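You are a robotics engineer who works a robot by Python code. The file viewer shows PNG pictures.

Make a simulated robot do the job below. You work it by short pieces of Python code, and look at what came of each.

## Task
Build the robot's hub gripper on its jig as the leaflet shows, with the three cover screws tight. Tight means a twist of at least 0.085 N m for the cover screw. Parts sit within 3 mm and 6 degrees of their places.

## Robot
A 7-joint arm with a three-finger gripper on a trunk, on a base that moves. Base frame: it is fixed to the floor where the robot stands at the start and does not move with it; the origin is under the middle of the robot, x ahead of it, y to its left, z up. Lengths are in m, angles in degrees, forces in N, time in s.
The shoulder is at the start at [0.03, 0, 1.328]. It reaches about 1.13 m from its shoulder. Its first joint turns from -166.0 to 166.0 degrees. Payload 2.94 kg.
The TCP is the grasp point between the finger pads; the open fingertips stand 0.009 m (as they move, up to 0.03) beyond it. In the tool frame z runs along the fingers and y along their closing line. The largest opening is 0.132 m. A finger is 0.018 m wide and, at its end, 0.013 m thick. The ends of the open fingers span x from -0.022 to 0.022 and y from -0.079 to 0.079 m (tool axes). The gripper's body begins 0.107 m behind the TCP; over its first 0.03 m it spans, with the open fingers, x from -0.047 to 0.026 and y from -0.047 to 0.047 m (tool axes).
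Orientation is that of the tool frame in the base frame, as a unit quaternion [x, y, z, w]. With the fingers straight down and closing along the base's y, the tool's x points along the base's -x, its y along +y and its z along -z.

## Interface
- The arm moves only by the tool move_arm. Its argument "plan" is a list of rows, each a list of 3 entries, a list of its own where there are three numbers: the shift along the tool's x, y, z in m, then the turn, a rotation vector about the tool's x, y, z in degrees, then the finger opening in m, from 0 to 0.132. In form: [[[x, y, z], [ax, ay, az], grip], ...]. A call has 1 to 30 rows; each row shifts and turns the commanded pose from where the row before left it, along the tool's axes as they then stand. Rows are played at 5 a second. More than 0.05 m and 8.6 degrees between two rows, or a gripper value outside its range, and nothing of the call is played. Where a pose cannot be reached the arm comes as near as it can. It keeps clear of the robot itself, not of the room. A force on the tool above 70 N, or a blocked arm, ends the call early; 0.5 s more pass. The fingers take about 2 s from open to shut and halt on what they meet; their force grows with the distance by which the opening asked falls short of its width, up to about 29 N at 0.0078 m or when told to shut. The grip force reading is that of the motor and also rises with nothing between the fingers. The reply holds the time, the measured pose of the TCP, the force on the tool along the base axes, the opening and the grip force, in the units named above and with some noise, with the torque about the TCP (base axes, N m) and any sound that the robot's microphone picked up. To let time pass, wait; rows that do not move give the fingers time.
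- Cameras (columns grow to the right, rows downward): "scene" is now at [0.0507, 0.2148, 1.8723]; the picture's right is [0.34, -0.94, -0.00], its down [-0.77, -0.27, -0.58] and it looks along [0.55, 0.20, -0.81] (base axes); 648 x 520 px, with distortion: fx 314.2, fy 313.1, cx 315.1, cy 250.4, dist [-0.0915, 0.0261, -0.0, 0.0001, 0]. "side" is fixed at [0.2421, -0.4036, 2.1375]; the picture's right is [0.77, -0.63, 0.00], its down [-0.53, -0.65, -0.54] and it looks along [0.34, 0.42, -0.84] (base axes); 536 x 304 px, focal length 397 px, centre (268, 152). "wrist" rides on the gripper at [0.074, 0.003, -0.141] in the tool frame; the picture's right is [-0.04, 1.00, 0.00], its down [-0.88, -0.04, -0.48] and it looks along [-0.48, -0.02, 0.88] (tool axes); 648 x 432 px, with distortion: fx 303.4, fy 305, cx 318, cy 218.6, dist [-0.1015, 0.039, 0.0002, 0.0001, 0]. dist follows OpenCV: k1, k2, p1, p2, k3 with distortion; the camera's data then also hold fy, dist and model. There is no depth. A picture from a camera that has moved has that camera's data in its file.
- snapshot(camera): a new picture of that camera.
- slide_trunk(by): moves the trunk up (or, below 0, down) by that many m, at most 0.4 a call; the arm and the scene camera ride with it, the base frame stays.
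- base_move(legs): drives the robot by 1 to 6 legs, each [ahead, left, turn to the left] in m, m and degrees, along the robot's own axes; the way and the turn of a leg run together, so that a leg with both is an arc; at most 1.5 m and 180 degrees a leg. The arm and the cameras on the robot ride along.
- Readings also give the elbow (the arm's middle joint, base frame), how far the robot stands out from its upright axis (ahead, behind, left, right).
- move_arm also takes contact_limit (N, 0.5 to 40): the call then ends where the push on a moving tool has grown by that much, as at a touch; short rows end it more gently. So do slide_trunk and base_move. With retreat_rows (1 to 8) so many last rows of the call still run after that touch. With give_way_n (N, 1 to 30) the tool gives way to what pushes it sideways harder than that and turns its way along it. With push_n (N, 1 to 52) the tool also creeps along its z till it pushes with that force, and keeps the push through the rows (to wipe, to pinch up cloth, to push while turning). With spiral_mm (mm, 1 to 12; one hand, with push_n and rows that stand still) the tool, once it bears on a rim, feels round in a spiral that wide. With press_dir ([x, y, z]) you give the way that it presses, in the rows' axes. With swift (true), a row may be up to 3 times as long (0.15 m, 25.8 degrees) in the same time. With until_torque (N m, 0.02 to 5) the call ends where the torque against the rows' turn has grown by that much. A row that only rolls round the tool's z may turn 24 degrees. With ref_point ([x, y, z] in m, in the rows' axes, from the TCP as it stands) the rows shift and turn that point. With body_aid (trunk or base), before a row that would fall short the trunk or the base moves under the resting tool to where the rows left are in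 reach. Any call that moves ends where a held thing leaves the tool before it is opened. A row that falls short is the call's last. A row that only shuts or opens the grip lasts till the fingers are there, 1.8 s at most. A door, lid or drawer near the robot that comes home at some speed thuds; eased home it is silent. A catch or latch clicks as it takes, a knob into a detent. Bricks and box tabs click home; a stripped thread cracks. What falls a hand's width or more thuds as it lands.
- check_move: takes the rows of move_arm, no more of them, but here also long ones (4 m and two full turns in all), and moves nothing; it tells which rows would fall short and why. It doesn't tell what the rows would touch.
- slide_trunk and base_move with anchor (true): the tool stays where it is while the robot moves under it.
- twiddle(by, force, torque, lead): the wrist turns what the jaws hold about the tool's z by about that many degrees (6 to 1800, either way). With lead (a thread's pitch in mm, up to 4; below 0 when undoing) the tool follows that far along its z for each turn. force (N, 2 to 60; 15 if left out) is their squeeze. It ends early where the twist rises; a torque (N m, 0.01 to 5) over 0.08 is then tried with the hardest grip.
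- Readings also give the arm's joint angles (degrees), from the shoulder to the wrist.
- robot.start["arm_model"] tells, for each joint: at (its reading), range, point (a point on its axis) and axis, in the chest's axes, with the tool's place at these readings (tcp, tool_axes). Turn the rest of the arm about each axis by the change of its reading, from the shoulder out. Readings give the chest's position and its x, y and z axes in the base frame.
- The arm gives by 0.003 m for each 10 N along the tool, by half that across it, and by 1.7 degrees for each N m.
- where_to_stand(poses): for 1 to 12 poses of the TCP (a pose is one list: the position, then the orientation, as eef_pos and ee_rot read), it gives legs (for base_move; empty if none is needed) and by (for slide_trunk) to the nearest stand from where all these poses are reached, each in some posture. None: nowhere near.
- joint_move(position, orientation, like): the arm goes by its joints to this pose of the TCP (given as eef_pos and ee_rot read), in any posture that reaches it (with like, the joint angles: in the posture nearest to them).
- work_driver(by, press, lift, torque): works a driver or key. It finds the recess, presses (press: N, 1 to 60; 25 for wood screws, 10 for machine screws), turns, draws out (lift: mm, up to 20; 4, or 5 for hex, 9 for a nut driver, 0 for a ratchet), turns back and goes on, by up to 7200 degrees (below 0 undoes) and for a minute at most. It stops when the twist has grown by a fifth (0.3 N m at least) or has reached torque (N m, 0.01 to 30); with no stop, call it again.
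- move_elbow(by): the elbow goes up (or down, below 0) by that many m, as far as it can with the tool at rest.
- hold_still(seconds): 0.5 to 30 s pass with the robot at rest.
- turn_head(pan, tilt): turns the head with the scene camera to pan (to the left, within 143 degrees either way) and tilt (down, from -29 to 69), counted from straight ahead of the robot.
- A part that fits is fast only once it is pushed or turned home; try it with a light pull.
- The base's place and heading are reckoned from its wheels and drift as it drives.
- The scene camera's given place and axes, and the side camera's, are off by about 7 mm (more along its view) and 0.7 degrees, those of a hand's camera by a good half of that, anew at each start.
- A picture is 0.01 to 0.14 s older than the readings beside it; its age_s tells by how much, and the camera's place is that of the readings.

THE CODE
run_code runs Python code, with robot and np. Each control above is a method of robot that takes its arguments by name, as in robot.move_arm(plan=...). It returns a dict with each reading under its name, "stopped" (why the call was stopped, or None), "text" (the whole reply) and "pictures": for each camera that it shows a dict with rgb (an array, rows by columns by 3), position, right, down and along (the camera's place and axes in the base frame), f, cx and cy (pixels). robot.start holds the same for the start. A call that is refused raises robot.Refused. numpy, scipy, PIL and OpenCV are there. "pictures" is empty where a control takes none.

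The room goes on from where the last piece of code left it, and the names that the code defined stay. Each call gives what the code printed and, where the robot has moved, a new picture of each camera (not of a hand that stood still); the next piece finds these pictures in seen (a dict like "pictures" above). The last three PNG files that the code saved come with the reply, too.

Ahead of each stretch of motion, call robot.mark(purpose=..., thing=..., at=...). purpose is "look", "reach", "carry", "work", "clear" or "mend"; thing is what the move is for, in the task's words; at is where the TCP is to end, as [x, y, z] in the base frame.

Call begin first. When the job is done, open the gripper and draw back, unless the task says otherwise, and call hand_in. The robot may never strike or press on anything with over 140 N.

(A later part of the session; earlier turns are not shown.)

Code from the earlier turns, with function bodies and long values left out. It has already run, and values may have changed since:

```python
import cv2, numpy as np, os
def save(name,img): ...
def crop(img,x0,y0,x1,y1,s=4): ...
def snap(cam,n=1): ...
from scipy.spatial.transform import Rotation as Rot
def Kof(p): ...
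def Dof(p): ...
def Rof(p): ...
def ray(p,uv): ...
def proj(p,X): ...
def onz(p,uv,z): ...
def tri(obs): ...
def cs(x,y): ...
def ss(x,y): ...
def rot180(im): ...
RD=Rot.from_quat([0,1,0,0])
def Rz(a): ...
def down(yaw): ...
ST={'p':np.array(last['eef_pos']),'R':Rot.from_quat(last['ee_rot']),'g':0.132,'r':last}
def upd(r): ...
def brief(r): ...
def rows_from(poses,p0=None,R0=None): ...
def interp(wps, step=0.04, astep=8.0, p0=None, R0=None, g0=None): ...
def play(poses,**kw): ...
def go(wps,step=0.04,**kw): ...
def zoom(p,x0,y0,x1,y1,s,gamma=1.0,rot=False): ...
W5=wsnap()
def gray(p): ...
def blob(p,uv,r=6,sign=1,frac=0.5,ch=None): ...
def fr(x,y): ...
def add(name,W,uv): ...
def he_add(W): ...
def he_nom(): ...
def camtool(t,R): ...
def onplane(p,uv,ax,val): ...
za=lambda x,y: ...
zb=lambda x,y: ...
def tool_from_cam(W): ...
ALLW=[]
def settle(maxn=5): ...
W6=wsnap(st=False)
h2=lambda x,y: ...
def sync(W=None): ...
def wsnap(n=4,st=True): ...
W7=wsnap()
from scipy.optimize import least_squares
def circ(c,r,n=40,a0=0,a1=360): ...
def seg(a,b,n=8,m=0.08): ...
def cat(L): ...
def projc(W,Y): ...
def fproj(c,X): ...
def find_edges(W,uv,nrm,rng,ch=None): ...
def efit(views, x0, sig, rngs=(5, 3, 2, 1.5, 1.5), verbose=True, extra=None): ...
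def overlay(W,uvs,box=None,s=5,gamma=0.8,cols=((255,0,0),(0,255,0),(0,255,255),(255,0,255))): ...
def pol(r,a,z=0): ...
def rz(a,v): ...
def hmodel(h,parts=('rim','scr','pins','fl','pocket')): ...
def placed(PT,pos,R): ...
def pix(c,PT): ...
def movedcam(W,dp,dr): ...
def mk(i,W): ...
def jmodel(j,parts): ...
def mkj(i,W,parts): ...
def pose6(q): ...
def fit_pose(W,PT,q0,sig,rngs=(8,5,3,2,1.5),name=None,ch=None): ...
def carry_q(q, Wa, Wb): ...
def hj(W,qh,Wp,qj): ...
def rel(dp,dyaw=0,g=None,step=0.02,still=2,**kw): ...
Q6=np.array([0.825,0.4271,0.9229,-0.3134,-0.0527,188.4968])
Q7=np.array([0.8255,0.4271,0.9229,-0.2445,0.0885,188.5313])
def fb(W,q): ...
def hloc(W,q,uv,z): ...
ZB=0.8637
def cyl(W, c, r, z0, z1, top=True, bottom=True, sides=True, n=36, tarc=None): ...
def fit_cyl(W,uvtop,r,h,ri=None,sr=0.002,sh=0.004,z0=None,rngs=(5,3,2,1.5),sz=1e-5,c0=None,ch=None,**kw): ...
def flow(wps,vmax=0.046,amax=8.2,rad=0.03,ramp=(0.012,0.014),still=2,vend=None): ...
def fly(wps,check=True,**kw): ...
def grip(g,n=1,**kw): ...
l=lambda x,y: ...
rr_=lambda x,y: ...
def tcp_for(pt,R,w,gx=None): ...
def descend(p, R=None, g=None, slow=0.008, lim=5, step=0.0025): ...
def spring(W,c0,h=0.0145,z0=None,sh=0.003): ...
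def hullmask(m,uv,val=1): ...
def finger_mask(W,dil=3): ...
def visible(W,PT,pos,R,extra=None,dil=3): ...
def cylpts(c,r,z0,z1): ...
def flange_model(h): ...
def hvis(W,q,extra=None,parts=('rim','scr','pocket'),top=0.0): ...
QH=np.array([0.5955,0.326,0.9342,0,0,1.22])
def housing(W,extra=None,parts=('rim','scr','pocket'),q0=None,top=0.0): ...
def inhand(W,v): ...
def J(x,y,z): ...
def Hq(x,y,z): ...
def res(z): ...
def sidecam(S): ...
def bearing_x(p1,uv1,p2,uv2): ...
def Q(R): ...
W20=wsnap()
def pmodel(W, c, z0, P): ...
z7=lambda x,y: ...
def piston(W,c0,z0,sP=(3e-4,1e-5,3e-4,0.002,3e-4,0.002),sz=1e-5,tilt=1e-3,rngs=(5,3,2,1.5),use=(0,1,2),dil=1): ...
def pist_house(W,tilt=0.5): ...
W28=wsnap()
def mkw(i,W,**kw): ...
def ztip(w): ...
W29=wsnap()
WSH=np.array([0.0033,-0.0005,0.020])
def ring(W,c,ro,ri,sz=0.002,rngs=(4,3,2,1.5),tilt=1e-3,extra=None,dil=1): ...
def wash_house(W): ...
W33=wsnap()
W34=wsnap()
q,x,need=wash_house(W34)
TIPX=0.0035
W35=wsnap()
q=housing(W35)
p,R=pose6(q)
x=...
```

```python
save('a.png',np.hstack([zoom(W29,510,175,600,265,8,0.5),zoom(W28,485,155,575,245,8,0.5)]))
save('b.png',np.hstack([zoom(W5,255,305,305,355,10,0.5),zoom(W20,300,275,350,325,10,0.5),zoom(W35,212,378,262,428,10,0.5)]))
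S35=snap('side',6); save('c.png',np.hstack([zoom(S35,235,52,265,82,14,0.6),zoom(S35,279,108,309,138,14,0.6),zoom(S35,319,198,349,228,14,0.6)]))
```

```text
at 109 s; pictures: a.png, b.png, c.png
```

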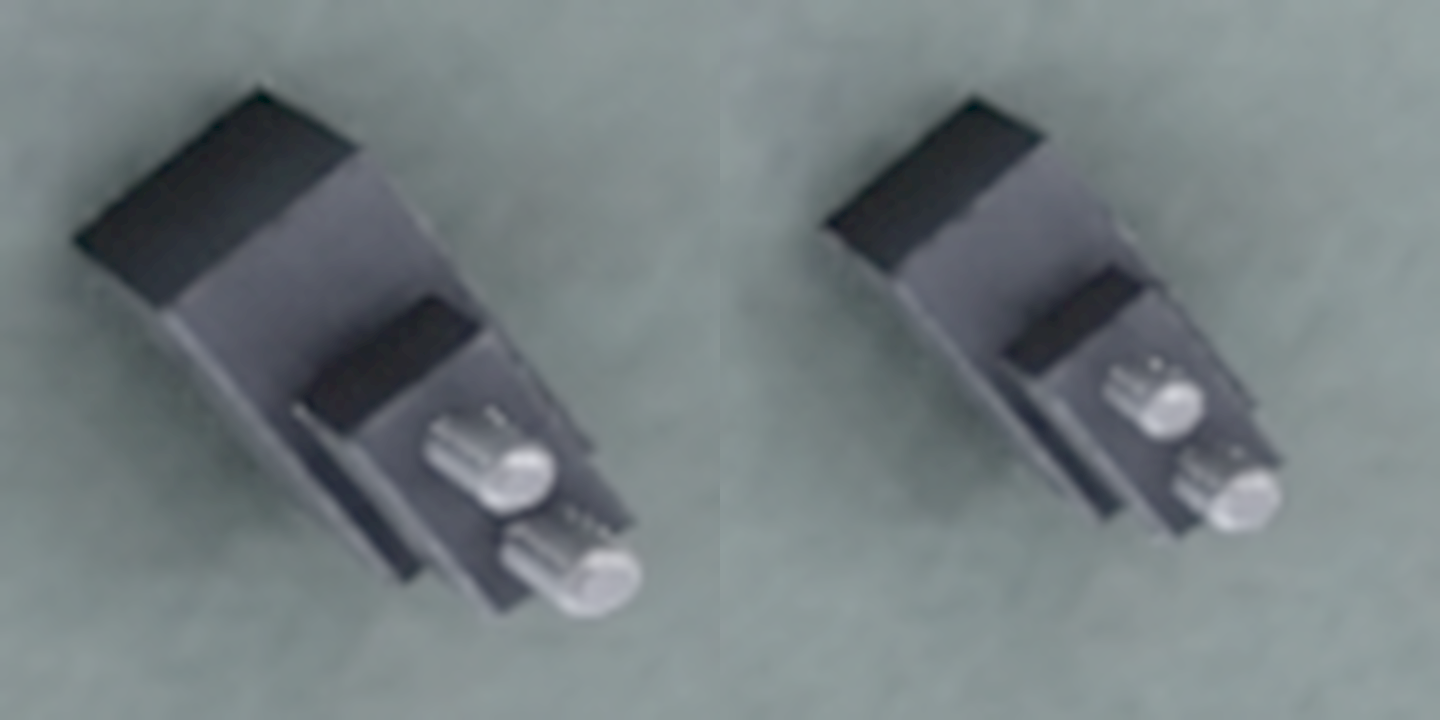

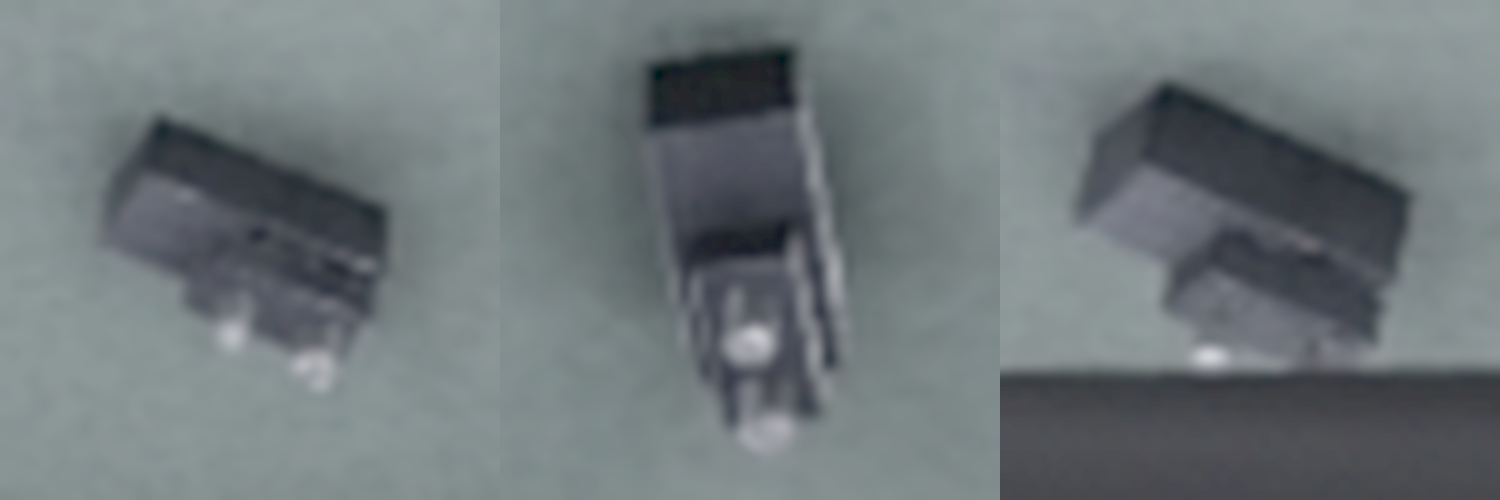

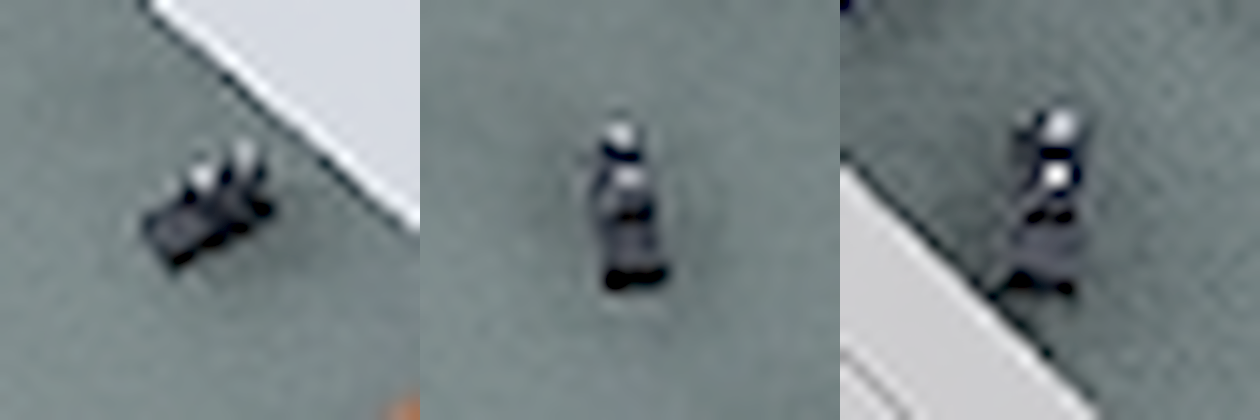

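```python
c8=lambda x,y:(510+(x+.5)/8-.5,175+(y+.5)/8-.5); d8=lambda x,y:(485+(x-720+.5)/8-.5,155+(y+.5)/8-.5)
e1=lambda x,y:(255+(x+.5)/10-.5,305+(y+.5)/10-.5); e2=lambda x,y:(300+(x-500+.5)/10-.5,275+(y+.5)/10-.5); e3=lambda x,y:(212+(x-1000+.5)/10-.5,378+(y+.5)/10-.5)
JW=dict(L=0.038,w=0.009,H=0.013,l=0.023,rw=0.0065,rh=0.007,p1=0.017,p2=0.006,ph=0.007,r1=0.0023,r2=0.003); wk=list(JW)
def jpts(j):
    L,w,H,l,rw,rh=j['L'],j['w'],j['H'],j['l'],j['rw'],j['rh']
    return dict(ibL=(-L,w,0),ibR=(-L,-w,0),itL=(-L,w,H),itR=(-L,-w,H),otL=(0,w,H),otR=(0,-w,H),obL=(0,w,0),obR=(0,-w,0),rbL=(-l,rw,H),rbR=(-l,-rw,H),rtL=(-l,rw,H+rh),rtR=(-l,-rw,H+rh),roL=(0,rw,H+rh),roR=(0,-rw,H+rh),P1=(-j['p1'],0,H+rh+j['ph']),P2=(-j['p2'],0,H+rh+j['ph']))
obs=[(W29,dict(ibL=c8(260,88),ibR=c8(72,238),itL=c8(360,147),itR=c8(163,310),otR=c8(408,583),otL=c8(595,450),rbL=c8(430,293),rbR=c8(297,403),rtL=c8(483,325),rtR=c8(345,437),roL=c8(635,520),roR=c8(503,615),P1=c8(523,477),P2=c8(603,580))),
(W28,dict(ibL=d8(975,95),ibR=d8(823,222),itL=d8(1047,135),itR=d8(888,277),otR=d8(1103,523),otL=d8(1255,405),rtL=d8(1148,285),rtR=d8(1033,378),roL=d8(1285,460),roR=d8(1175,540),P1=d8(1173,408),P2=d8(1250,502))),
(W5,dict(ibL=e1(160,118),obL=e1(388,208),itR=e1(100,240),otL=e1(380,268),P1=e1(230,333),P2=e1(313,372))),
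(W35,dict(ibL=e3(1165,82),obL=e3(1413,195),itR=e3(1075,220),itL=e3(1145,163),otL=e3(1395,288),rtR=e3(1163,303))),
(W20,dict(ibL=e2(795,45),ibR=e2(648,65),itL=e2(800,105),itR=e2(648,130),P1=e2(750,343),P2=e2(765,432)))]
def res(x):
    j=dict(zip(wk,x[:11])); P=jpts(j); R=[]
    for i,(W,o) in enumerate(obs):
        d=x[14+3*i:17+3*i]; R.append((fproj(W,rz(x[13],[P[k] for k in o])+np.r_[x[11:13],ZB]+d)-np.array(list(o.values()))).ravel()/0.4); R.append(d/[0.0015,0.0015,0.0007])
    R.append((x[:11]-np.array(list(JW.values())))/0.005); return np.concatenate(R)
s=least_squares(res,np.r_[list(JW.values()),0.945,0.268,50,np.zeros(15)],x_scale=np.r_[[.001]*13,1,[.001]*15]); x=s.x
JW=dict(zip(wk,x[:11])); print({k:round(float(v),4) for k,v in JW.items()},x[11:14],x[14:].reshape(-1,3),np.sqrt(np.mean(s.fun**2)))
JM=np.r_[x[11:13]+x[14:16],ZB,0,0,x[13]]
SC=sidecam(S35); f14=lambda x,y,k,o:(o[0]+(x-420*k+.5)/14-.5,o[1]+(y+.5)/14-.5); P=jpts(JW)
for nm,k,o,a,b,c in (('left',0,(235,52),(203,177),(245,155),(158,245)),('mid',1,(279,108),(630,178),(618,135),(637,283)),('right',2,(319,198),(1055,175),(1060,125),(1040,288))):
    p1=onz(SC,f14(*a,k,o),ZB+P['P1'][2]); p2=onz(SC,f14(*b,k,o),ZB+P['P2'][2]); i=onz(SC,f14(*c,k,o),ZB+0.005)
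    print(nm,p1,p2,i,np.degrees(np.arctan2(*(p2-p1)[[1,0]])),np.degrees(np.arctan2(*(p2-i)[[1,0]])))
```

```text
{'L': 0.0399, 'w': 0.0086, 'H': 0.0119, 'l': 0.0252, 'rw': 0.0059, 'rh': 0.0067, 'p1': 0.02, 'p2': 0.006, 'ph': 0.0077, 'r1': 0.0023, 'r2': 0.003} [ 0.9409  0.2752 56.959 ] [[ 0.0014  0.0027  0.0007]
 [-0.0018  0.0005  0.0003]
 [-0.0013 -0.0026 -0.0003]
 [ 0.001  -0.0003  0.0003]
 [ 0.0007 -0.0004  0.0001]] 0.8895564554441078
left [0.9878 0.609  0.89  ] [1.0039 0.608  0.89  ] [0.9711 0.612  0.8687] -3.394938073442799 -7.004029036832947
mid [0.933  0.2553 0.89  ] [0.9406 0.2689 0.89  ] [0.9213 0.2374 0.8687] 60.852999304695544 58.50358808045001
right [ 0.7819 -0.1222  0.89  ] [ 0.7924 -0.1134  0.89  ] [ 0.7667 -0.1365  0.8687] 39.871259787966935 41.898657753670825
at 109 s; pictures: none, as the robot has not moved
```

```python
t=np.array([0.7885,-0.1165,0.935])
robot.mark(purpose='reach',thing='jaw',at=t.tolist())
r=fly([(ST['p']+[0,0,0.05],None,0.058),([0.83,0.30,1.0],down(25),0.03),([0.82,-0.08,0.975],down(41),0.03),(t,down(41),0.03)],rad=0.07)
W36=wsnap()
save('a.png',zoom(W36,260,120,380,240,9,0.5))
```

```text
22 rows
t 114.1 p [0.7935, -0.1159, 0.9321] ypr [41.58 -0.23  0.7 ] F [0.2, 0.0, 0.3] M [0.01, -0.04, -0.04] w 0.0301 gf 0.1 J [16.9, 36.1, 35.7, 77.9, 1.5, 29.9, -59.7] stop: None
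   > mean force: [-0.04, -0.08, -0.25]
   > joints allow a turn about the tool's z of: [230.0, -110.0]
  tcp [ 0.7931 -0.1154  0.9322] (read [ 0.7935 -0.1158  0.9321] ) ypr [41.47 -0.3   0.69] F [-0.3, -0.6, -0.6] w 0.0301
at 115 s; pictures: scene, wrist, side, a.png
```

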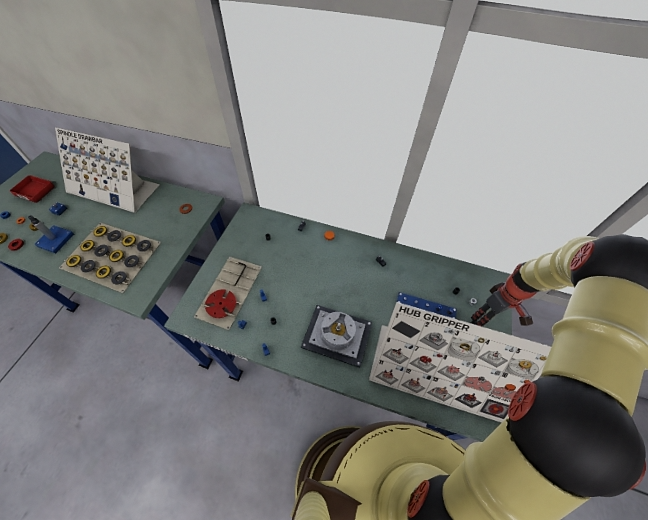

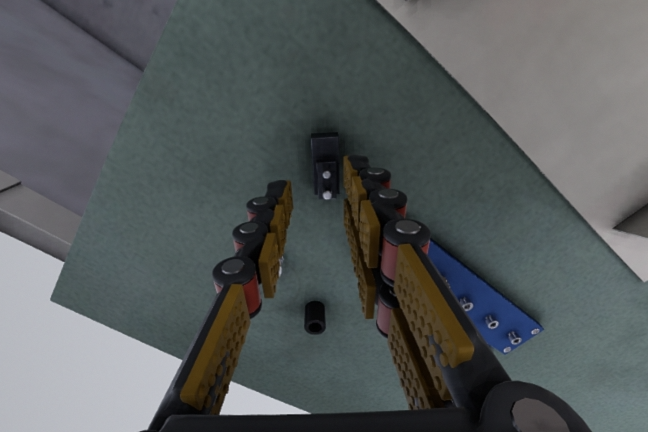

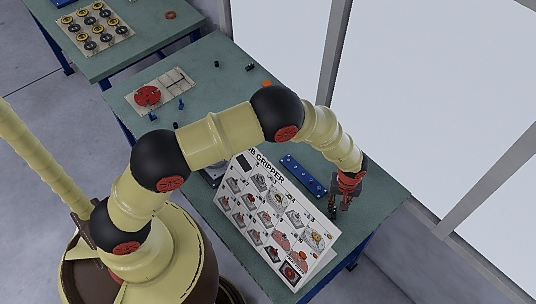

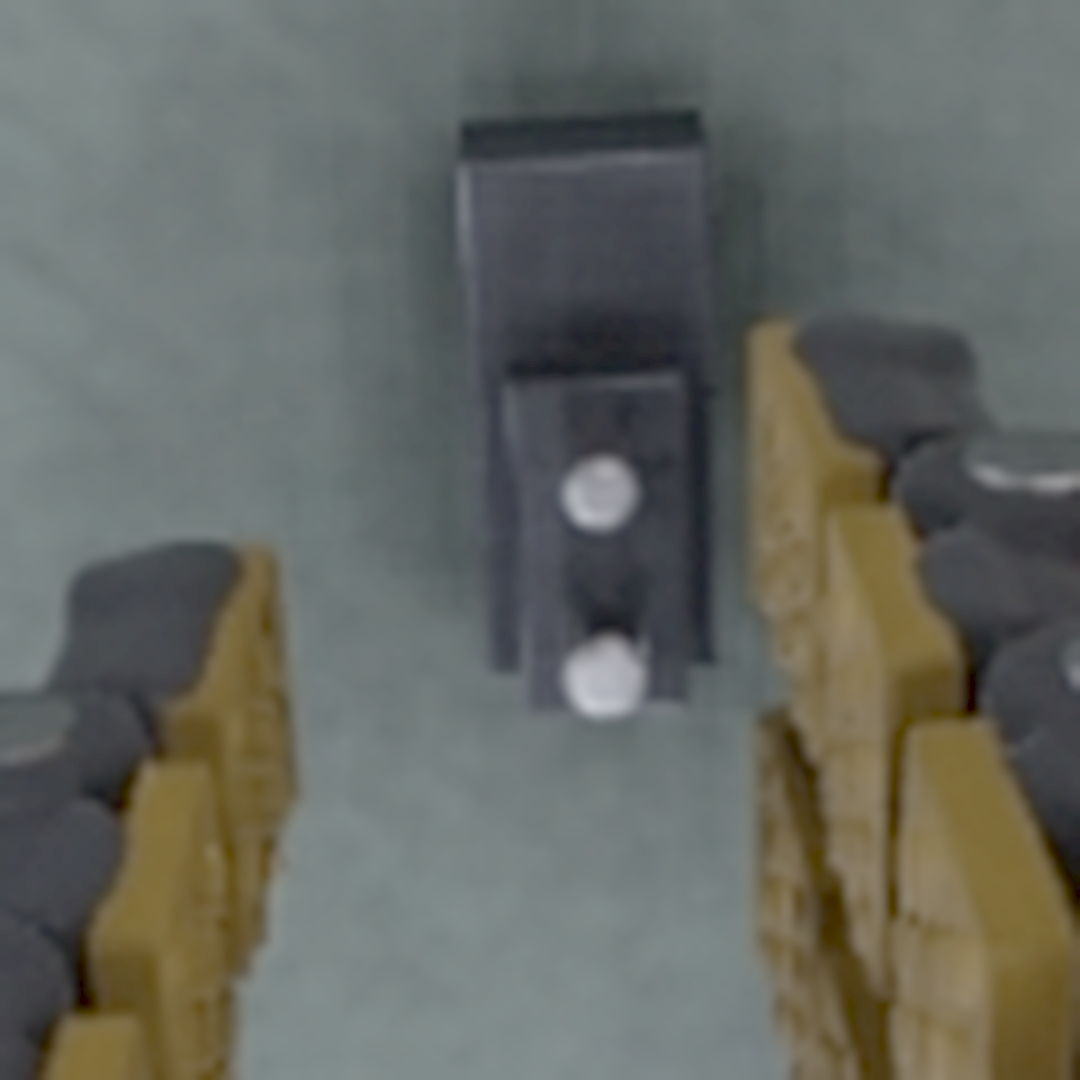

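```python
def hit_box(o,X,lo,hi):
    d=X-o; d=np.where(np.abs(d)<1e-9,1e-9,d); t0=(np.array(lo)-o)/d; t1=(np.array(hi)-o)/d
    tin=np.minimum(t0,t1).max(1); tout=np.maximum(t0,t1).min(1)
    return (tin<tout)&(tin<1)&((np.minimum(tout,1)-tin)*np.linalg.norm(d,axis=1)>0.0004)
def boxedges(lo,hi,n=(8,5,3),bottom=True):
    L=[]
    for ax in range(3):
        o=[k for k in range(3) if k!=ax]
        for a in (lo,hi):
            for b in (lo,hi):
                p=np.zeros(3);q=np.zeros(3); p[o[0]]=q[o[0]]=a[o[0]]; p[o[1]]=q[o[1]]=b[o[1]]; p[ax]=lo[ax]; q[ax]=hi[ax]
                if not bottom and ax!=2 and p[2]==lo[2]: continue
                L.append(seg(p,q,n[ax],0.15))
    return cat(L)
def jboxes(j): return [((-j['L'],-j['w'],0),(0,j['w'],j['H'])),((-j['l'],-j['rw'],j['H']),(0,j['rw'],j['H']+j['rh']))]
def jawmodel(j):
    B=jboxes(j); z=j['H']+j['rh']+j['ph']
    return cat([boxedges(*B[0]),boxedges(*B[1],n=(6,5,2),bottom=False),circ((-j['p1'],0,z),j['r1'],14),circ((-j['p2'],0,z),j['r2'],14)])
def keepidx(W,PT,q,boxes,extra=None,dil=1,minlen=0.35):
    p,R=pose6(q); o=R.inv().apply(W['position']-p); ok=np.ones(len(PT[0]),bool)
    for lo,hi in boxes: ok&=~hit_box(o,PT[0],lo,hi)
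    m=finger_mask(W,dil)
    if extra is not None:
        for X in (extra if isinstance(extra,list) else [extra]): hullmask(m,fproj(W,X))
    i=np.clip(np.round(fproj(W,R.apply(PT[0])+p)).astype(int),0,[647,431]); ok&=m[i[:,1],i[:,0]]==0
    v=PT[0]-o; v/=np.linalg.norm(v,axis=1)[:,None]; ok&=np.linalg.norm(np.cross(v,PT[1]),axis=1)>minlen
    return ok
def jocc(j):
    z=j['H']+j['rh']; return jboxes(j)+[((-j[p]-j[r]*.8,-j[r]*.8,z),(-j[p]+j[r]*.8,j[r]*.8,z+j['ph']-0.0005)) for p,r in (('p1','r1'),('p2','r2'))]
def jaw_from_pins(W,a,b,z0=None):
    z0=ZB if z0 is None else z0; z=z0+JW['H']+JW['rh']+JW['ph']; p1,p2=onz(W,a,z),onz(W,b,z); yw=np.degrees(np.arctan2(*(p2-p1)[[1,0]]))
    return np.r_[(p2+rz(yw,[JW['p2'],0,0]))[:2],z0,0,0,yw]
z9=lambda x,y:(260+(x+.5)/9-.5,120+(y+.5)/9-.5)
Wq=[(W36,jaw_from_pins(W36,z9(600,493),z9(604,677))),(W29,JM),(W28,JM+[-0.0032,-0.0022,0,0,0,0])]
def mkjw(i,W,q0):
    k=keepidx(W,jawmodel(JW),q0,jocc(JW))
    def fn(x):
        PT=jawmodel(dict(zip(wk,x[:11]))); return pix(W,placed((PT[0][k],PT[1][k]),*pose6(x[11+6*i:17+6*i])))
    return fn
views=[(W,mkjw(i,W,q0)) for i,(W,q0) in enumerate(Wq)]
x=efit(views,np.r_[list(JW.values()),np.concatenate([w[1] for w in Wq])],np.r_[[.001]*11,[.002,.002,.0005,.3,.3,3]*3],(2.5,2,1.5,1,1))
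JW=dict(zip(wk,x[:11])); print({k:round(float(v),4) for k,v in JW.items()},'\n',x[11:].reshape(-1,6)); qjaw=x[11:17]
save('a.png',overlay(W36,views[0][1](x)[0],gamma=0.5)); save('b.png',overlay(W29,views[1][1](x)[0],gamma=0.5))
```

```text
edges 76 of 77 median |res| 0.19 px
   edges 97 of 98 median |res| 0.23 px
   edges 97 of 98 median |res| 0.19 px
{'L': 0.0403, 'w': 0.0084, 'H': 0.012, 'l': 0.026, 'rw': 0.0058, 'rh': 0.0071, 'p1': 0.0195, 'p2': 0.0054, 'ph': 0.0066, 'r1': 0.0026, 'r2': 0.003} 
 [[ 0.7993 -0.1028  0.8639  0.1522 -0.0407 41.1864]
 [ 0.9423  0.2784  0.8639  0.2082  0.4228 57.0591]
 [ 0.9391  0.2765  0.8634  0.0691  0.3873 57.1833]]
at 115 s; pictures: a.png, b.png
```

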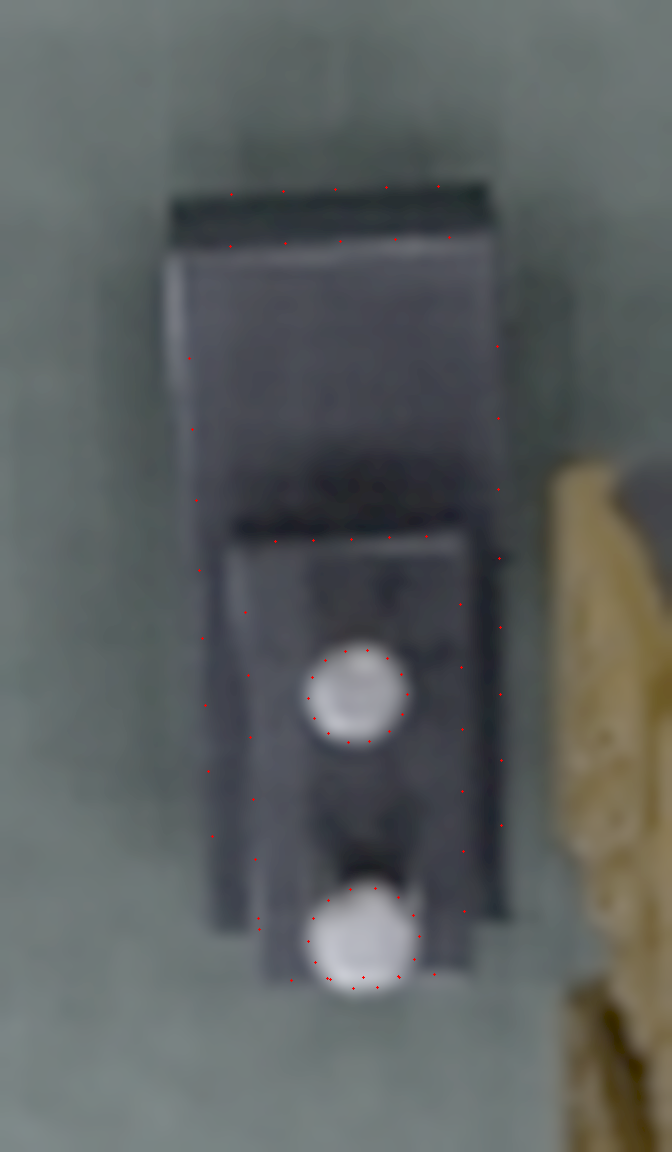

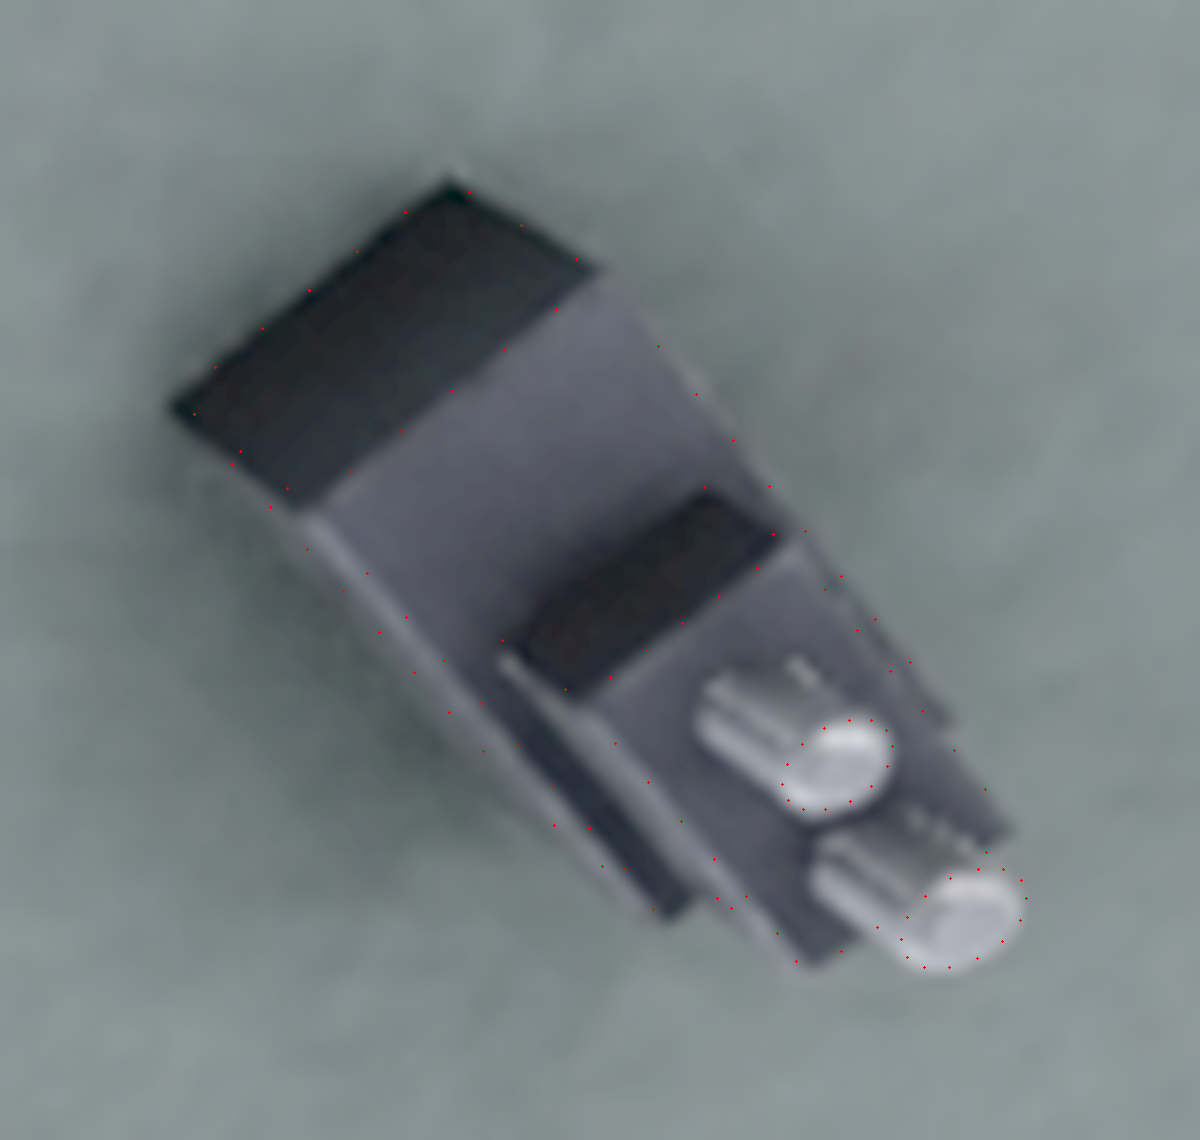

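```python
CMD={'p':np.array([0.7885,-0.1165,0.935]),'R':down(41)}
LOG=[]
def integ(rows):
    for d,a,g in rows: CMD['p']=CMD['p']+CMD['R'].apply(d); CMD['R']=CMD['R']*Rot.from_rotvec(a,degrees=True)
def play(poses,**kw):
    rows=rows_from(poses); r=None
    for i in range(0,len(rows),30):
        r=robot.move_arm(plan=rows[i:i+30],**kw); upd(r); ST['g']=rows[min(i+29,len(rows)-1)][2]
        if r['stopped'] or 'push_n' in kw or 'give_way_n' in kw:
            integ(rows[i:i+30]); CMD['p']=np.r_[CMD['p'][:2],ST['p'][2]] if np.linalg.norm(CMD['p'][:2]-ST['p'][:2])<0.004 else ST['p'].copy()
            if r['stopped']: break
        else: integ(rows[i:i+30])
    brief(r); return r
def usecmd(): ST['p'],ST['R']=CMD['p'].copy(),CMD['R']
_ws=wsnap
def wsnap(n=4,st=True):
    W=_ws(n,st); e=W['tp']-CMD['p']; er=(W['tR']*CMD['R'].inv()).as_rotvec(degrees=True); LOG.append((W['tp'],e,er)); print('  meas-cmd',e*1000,er); return W
def jaw(W,q0,sig=(.003,.003,.001,.3,.3,3),rngs=(5,3,2,1.5,1),extra=None):
    PT=jawmodel(JW); k=keepidx(W,PT,q0,jocc(JW),extra); q=fit_pose(W,(PT[0][k],PT[1][k]),q0,sig,rngs); jaw.uv=fit_pose.uv; print('  jaw',q); return q
def jaw_grasp(q,flip=0):
    R=down(q[5]+flip); return tcp_for(q[:3]+rz(q[5],[-0.013,0,0.014+TIPX]),R,0.013),R
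t,Rt=jaw_grasp(qjaw); print(t)
robot.mark(purpose='reach',thing='jaw',at=t.tolist())
usecmd(); r=play(flow([(t+[0,0,0.02],Rt,0.028),(t+[0,0,0.001],Rt,0.028)],vmax=0.012,rad=0.006))
W37=wsnap(); qjaw=jaw(W37,qjaw); t,Rt=jaw_grasp(qjaw); print('off',t-ST['p'],(Rt*ST['R'].inv()).as_rotvec(degrees=True))
save('a.png',overlay(W37,jaw.uv,(260,120,380,240),9,0.5))
```

```text
[ 0.7915 -0.1087  0.9034]
t 116.0 p [0.7943, -0.1067, 0.9022] ypr [41.47 -0.17  0.19] F [-0.5, 0.5, 0.5] M [-0.01, 0.02, -0.01] w 0.0285 gf 0.0 J [16.1, 39.0, 36.5, 76.4, 0.8, 27.6, -58.2] stop: None
   > mean force: [0.06, -0.09, -0.59]
   > joints allow a turn about the tool's z of: [230.0, -110.0]
  tcp [ 0.7926 -0.1068  0.9017] (read [ 0.7944 -0.1068  0.9022] ) ypr [41.47 -0.31  0.18] F [0.4, -0.7, -0.2] w 0.0285
  meas-cmd [ 1.0484  1.8587 -2.7114] [ 0.183  -0.3105  0.2806]
   edges 73 of 73 median |res| 0.22 px
  jaw [ 0.798  -0.1018  0.8643  0.076  -0.0605 41.192 ]
off [-0.0023 -0.0008  0.0021] [-0.1831  0.3105 -0.275 ]
at 117 s; pictures: scene, wrist, side, a.png
```

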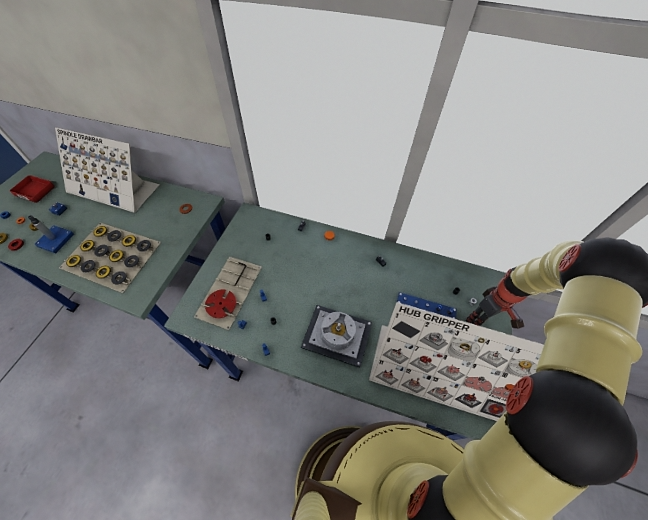

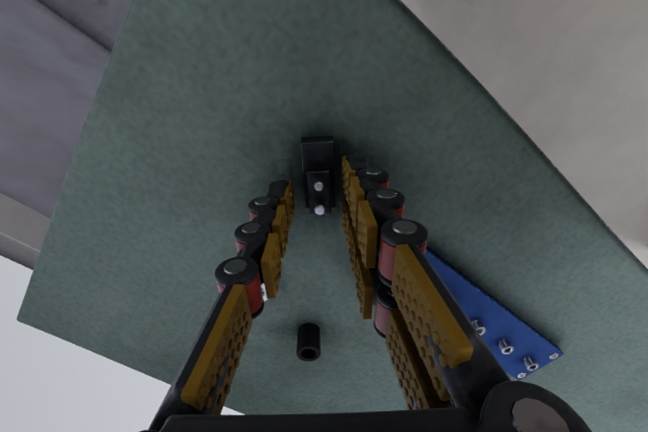

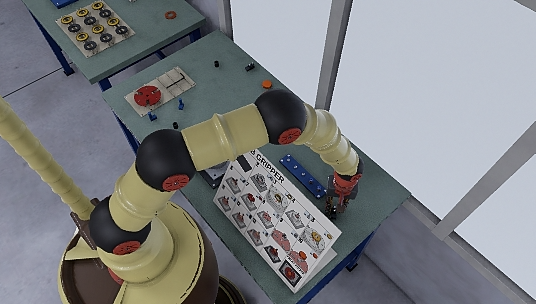

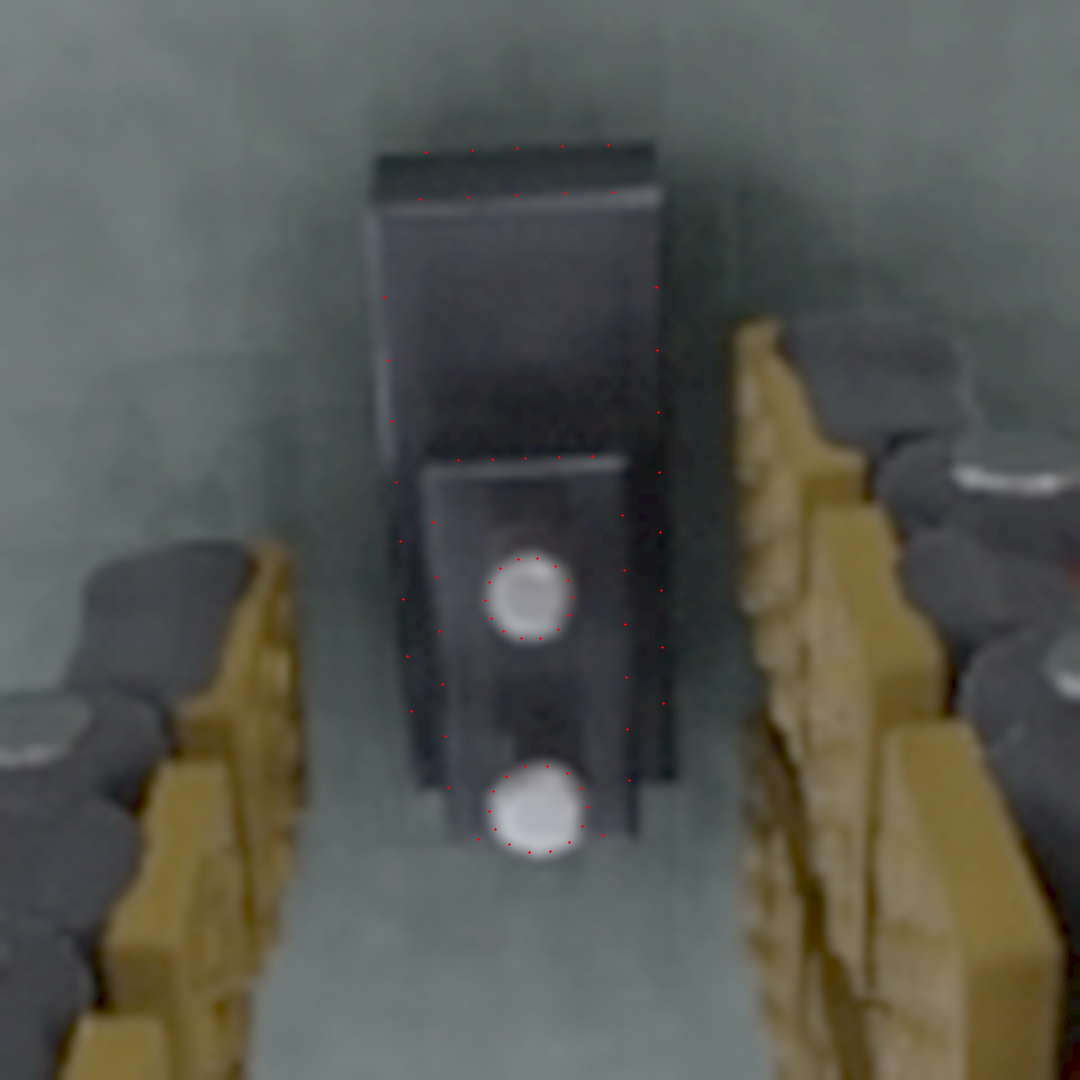

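```python
def learn(k=0.7):
    W=ALLW[-1]; CMD['p']=CMD['p']+k*(W['tp']-CMD['p']); CMD['R']=Rot.from_rotvec(k*(W['tR']*CMD['R'].inv()).as_rotvec())*CMD['R']
learn(0.8)
r=play([(t,Rt,0.022),(t,Rt,0.022),(t,Rt,0.022),(t,Rt,0.006)])
W38=wsnap(); learn(0.4); qjaw=jaw(W38,qjaw,sig=(.003,.003,.001,1,1,3))
def held(W,q): 
    p,R=pose6(q); return W['tR'].inv().apply(p-W['tp']),W['tR'].inv()*R
def unheld(W,h):
    p=W['tp']+W['tR'].apply(h[0]); R=W['tR']*h[1]; yaw=np.degrees(np.arctan2(*R.apply([1,0,0])[[1,0]])); tt=(R*Rz(-yaw)).as_rotvec(degrees=True); return np.r_[p,tt[0],tt[1],yaw]
HJ=held(W38,qjaw); print(HJ[0],(RD*HJ[1]).as_rotvec(degrees=True))
save('a.png',overlay(W38,jaw.uv,(260,120,380,240),9,0.5))
# the slots' end wall, from earlier pictures
for W,qq in ((W7,Q7),(W6,Q6)):
    uv={id(W7):h2(615,252),id(W6):h2(612,194)}[id(W)]
    print([hloc(W,qq,uv,z)[0].round(4) for z in (0,-0.001,-0.002,-0.003)])
q35=housing(W35); print([hloc(W35,q35,(311,259.5),z)[0].round(4) for z in (0,-0.001,-0.002,-0.003)],[hloc(W35,q35,(311,247.3),z)[0].round(4) for z in (-0.012,-0.013,-0.014)])
save('b.png',zoom(W35,285,230,340,275,16,0.7))
```

```text
t 118.0 p [0.7921, -0.1088, 0.904] ypr [41.47  0.19  0.17] F [0.1, 0.0, 0.6] M [0.03, -0.01, 0.02] w 0.0122 gf 21.7 J [16.2, 38.8, 36.3, 76.5, 0.5, 28.3, -58.1] stop: None
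   > mean force: [-0.06, 0.11, 0.08]
   > joints allow a turn about the tool's z of: [230.0, -110.0]
  tcp [ 0.7912 -0.1096  0.905 ] (read [ 0.7921 -0.1089  0.904 ] ) ypr [41.51  0.15  0.1 ] F [0.7, -0.7, -0.5] w 0.0122
  meas-cmd [ 1.183  -1.5793  0.7492] [0.1339 0.0833 0.3695]
   edges 52 of 53 median |res| 0.16 px
  jaw [ 0.7992 -0.104   0.8647 -0.3707 -0.0355 40.8274]
[-0.0097 -0.0012  0.0404] [-0.471   0.1713 -0.6785]
[np.float64(0.0495), np.float64(0.0493), np.float64(0.0491), np.float64(0.0489)]
[np.float64(0.0491), np.float64(0.049), np.float64(0.0488), np.float64(0.0487)]
   edges 141 of 141 median |res| 0.15 px
   edges 139 of 139 median |res| 0.14 px
  housing [ 0.5939  0.3267  0.9348 -0.4851  0.2099  1.2009] sd [0.0001 0.0001 0.0001]
[np.float64(0.0498), np.float64(0.0505), np.float64(0.0512), np.float64(0.052)] [np.float64(0.048), np.float64(0.0487), np.float64(0.0494)]
at 119 s; pictures: scene, wrist, side, a.png, b.png
```

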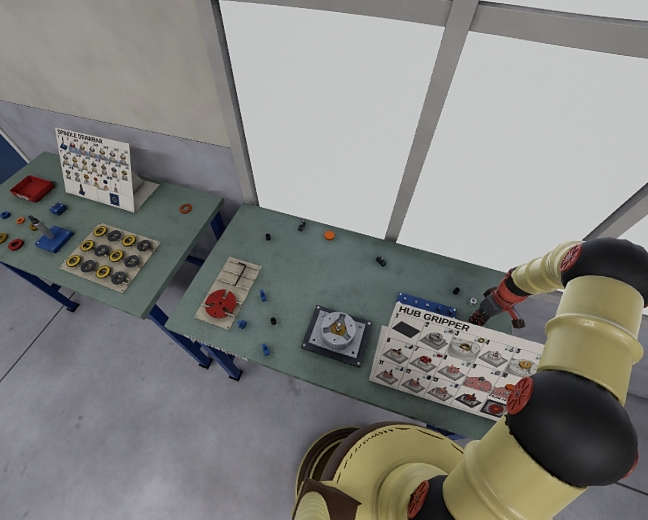

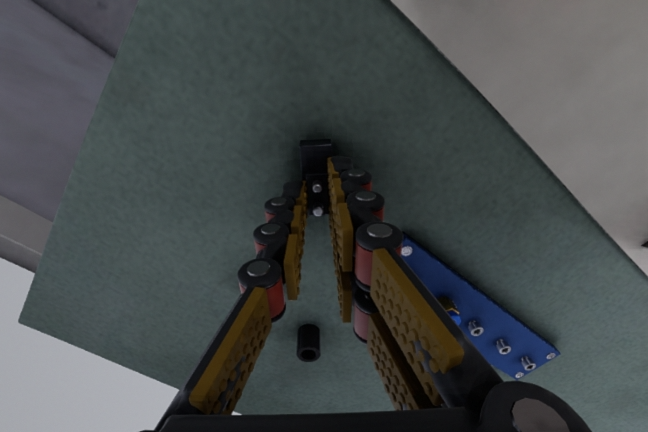

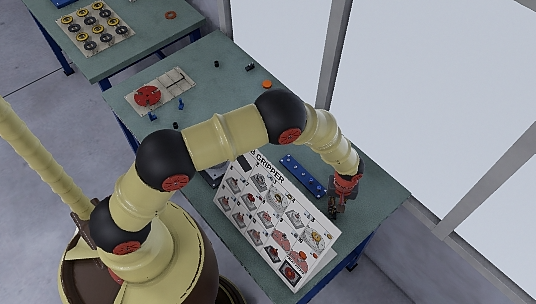

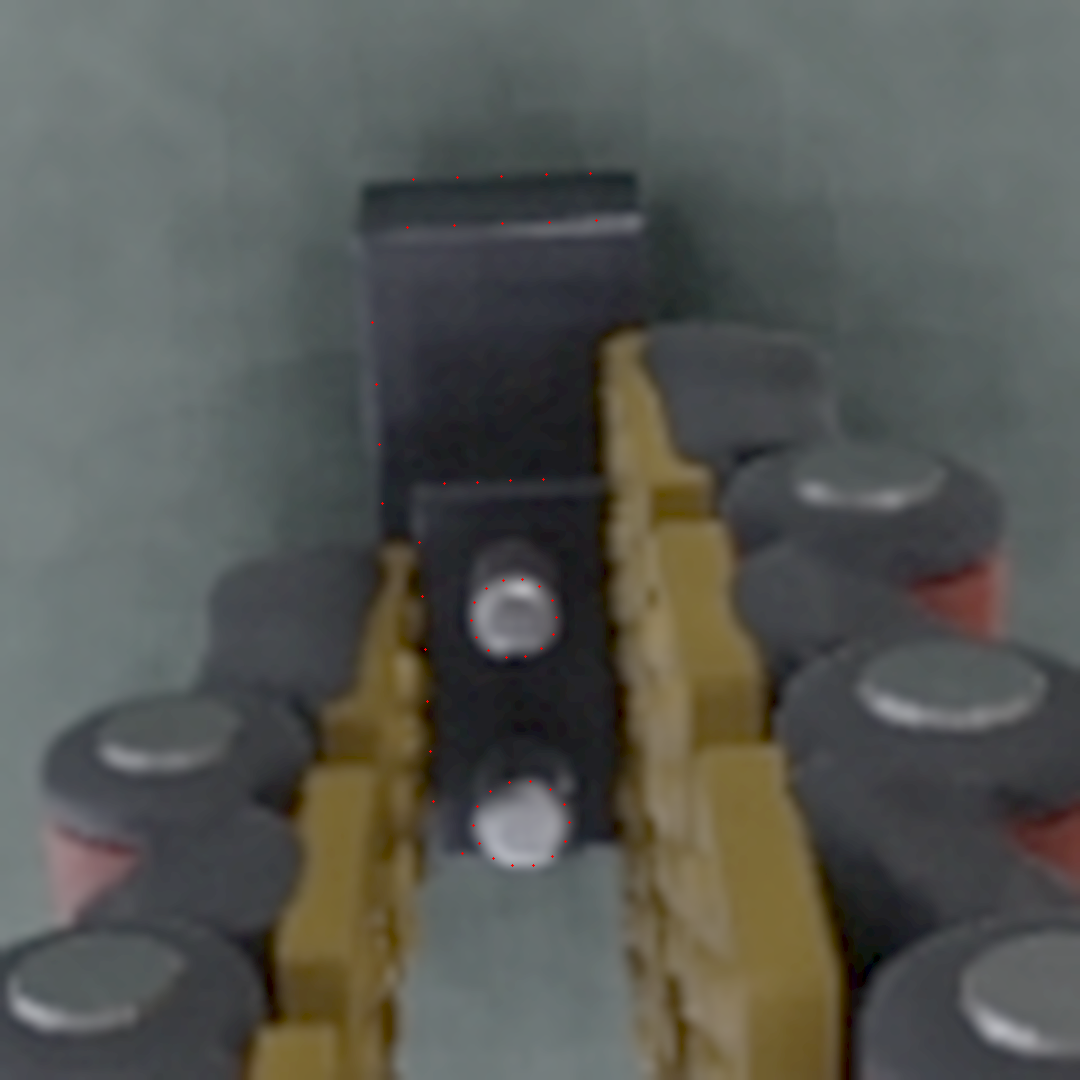

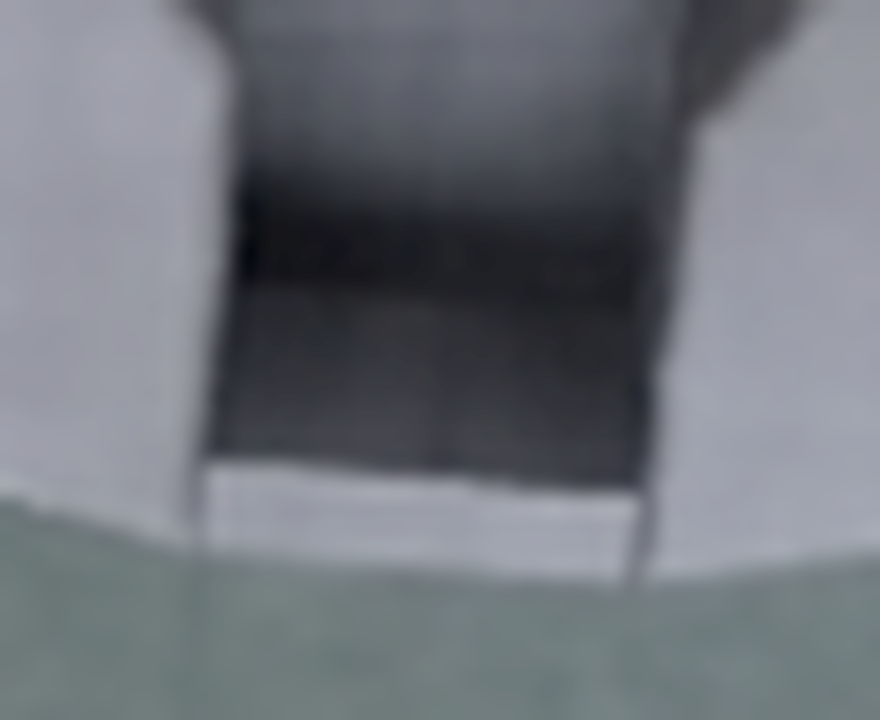

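```python
from scipy.spatial import cKDTree
def symkeep(PT,k):
    j=cKDTree(PT[0]).query(PT[0]*[1,-1,1])[1]; return k&k[j]
def jaw(W,q0,sig=(.003,.003,.001,.3,.3,3),rngs=(5,3,2,1.5,1),extra=None):
    PT=jawmodel(JW); k=symkeep(PT,keepidx(W,PT,q0,jocc(JW),extra)); q=fit_pose(W,(PT[0][k],PT[1][k]),q0,sig,rngs); jaw.uv=fit_pose.uv; print('  jaw',q); return q
qq=jaw(W38,qjaw,sig=(.003,.003,.0005,.3,.3,1),rngs=(2,1.5,1)); HJ=held(W38,qq); print(HJ[0],(RD*HJ[1]).as_rotvec(degrees=True))
def tool_for(h,p,R):
    Rt=R*h[1].inv(); return np.array(p)-Rt.apply(h[0]),Rt
def level(R): return down((R*RD.inv()).as_euler('zyx',degrees=True)[0])
def slot_target(a,z,q=None,r=0.0485):
    q=QH if q is None else q; p,R=pose6(q); return p+R.apply(pol(r,a,z)),R*Rz(a)
p,R=slot_target(0,0.010); t,Rt=tool_for(HJ,p,R); Rt=level(Rt); t=t+Rt.apply([0.002,0,0]); print(t)
robot.mark(purpose='carry',thing='jaw',at=t.tolist())
usecmd(); r=fly([(ST['p']+[0.01,0,0.07],None,0.006),([0.82,0.31,1.01],down(10),0.006),(t+[0.01,0,0.025],Rt,0.006),(t,Rt,0.006)],rad=0.07)
W39=wsnap()
ROD=lambda q:[cylpts(q[:3],0.0055,q[2]-0.003,q[2]+0.028)]
def boxpts(q,boxes):
    p,R=pose6(q); return [R.apply([[x,y,z] for x in (lo[0],hi[0]) for y in (lo[1],hi[1]) for z in (lo[2],hi[2])])+p for lo,hi in boxes]
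OCC=[]   # things already on the housing, as (angle, boxes, r, z)
def occ(q):
    L=ROD(q)
    for a,bx,r,z in OCC:
        p,R=slot_target(a,z,q,r); L+=[R.apply([[x,y,zz] for x in (lo[0],hi[0]) for y in (lo[1],hi[1]) for zz in (lo[2],hi[2])])+p for lo,hi in bx]
    return L
def jaw_house(W,a,r=0.0485):
    global HJ
    q0=unheld(W,HJ); q=housing(W,boxpts(q0,jocc(JW))+occ(QH))
    x=jaw(W,q0,sig=(.002,.002,.0004,.5,.5,.5),rngs=(2.5,1.5,1),extra=ROD(q)); p,R=slot_target(a,0,q,r); pj,Rj=pose6(x)
    d=R.inv().apply(pj-p); dr=(R.inv()*Rj).as_rotvec(degrees=True); print('jaw in slot frame (mm)',d*1000,'rot',dr,'in hand',held(W,x)[0])
    save('a.png',overlay(W,[housing.uv,jaw.uv],gamma=0.6))
    Rc=Rz(-dr[2]); need=-R.apply([d[0],d[1],0]); piv=pj
    need=need+(Rc.apply(W['tp']-piv)-(W['tp']-piv)); return need,-dr[2],d[2]
need,dy,dz=jaw_house(W39,0)
```

```text
edges 47 of 47 median |res| 0.11 px
  jaw [ 0.7991 -0.104   0.8647 -0.3976 -0.0196 40.9823]
[-0.0096 -0.0012  0.0403] [-0.4805  0.2016 -0.5237]
[0.6322 0.3275 0.9845]
21 rows
t 123.5 p [0.6334, 0.3285, 0.9869] ypr [1.83 0.   0.11] F [0.8, -0.9, -1.2] M [-0.03, 0.01, 0.03] w 0.0122 gf 21.8 J [-32.4, 18.8, 40.9, 95.5, 0.5, 24.4, 30.2] stop: None
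   > mean force: [-0.17, 0.1, -0.99]
   > joints allow a turn about the tool's z of: [140.0, -200.0]
  tcp [0.635  0.3293 0.988 ] (read [0.6334 0.3287 0.9869] ) ypr [1.83 0.01 0.13] F [1.5, -0.5, -1.6] w 0.0122
  meas-cmd [2.8343 1.7815 3.4833] [0.1329 0.0089 0.0855]
   edges 190 of 191 median |res| 0.22 px
   edges 189 of 191 median |res| 0.20 px
  housing [ 0.5942  0.3267  0.935  -0.376   0.0012  1.3358] sd [0.     0.0001 0.0001]
   edges 46 of 47 median |res| 0.19 px
  jaw [ 0.6449  0.3286  0.9476 -0.3662  0.1198  1.5022]
jaw in slot frame (mm) [ 2.165   0.639  12.6025] rot [0.0128 0.1183 0.1668] in hand [-0.0098 -0.0011  0.0404]
at 124 s; pictures: scene, wrist, side, a.png
```

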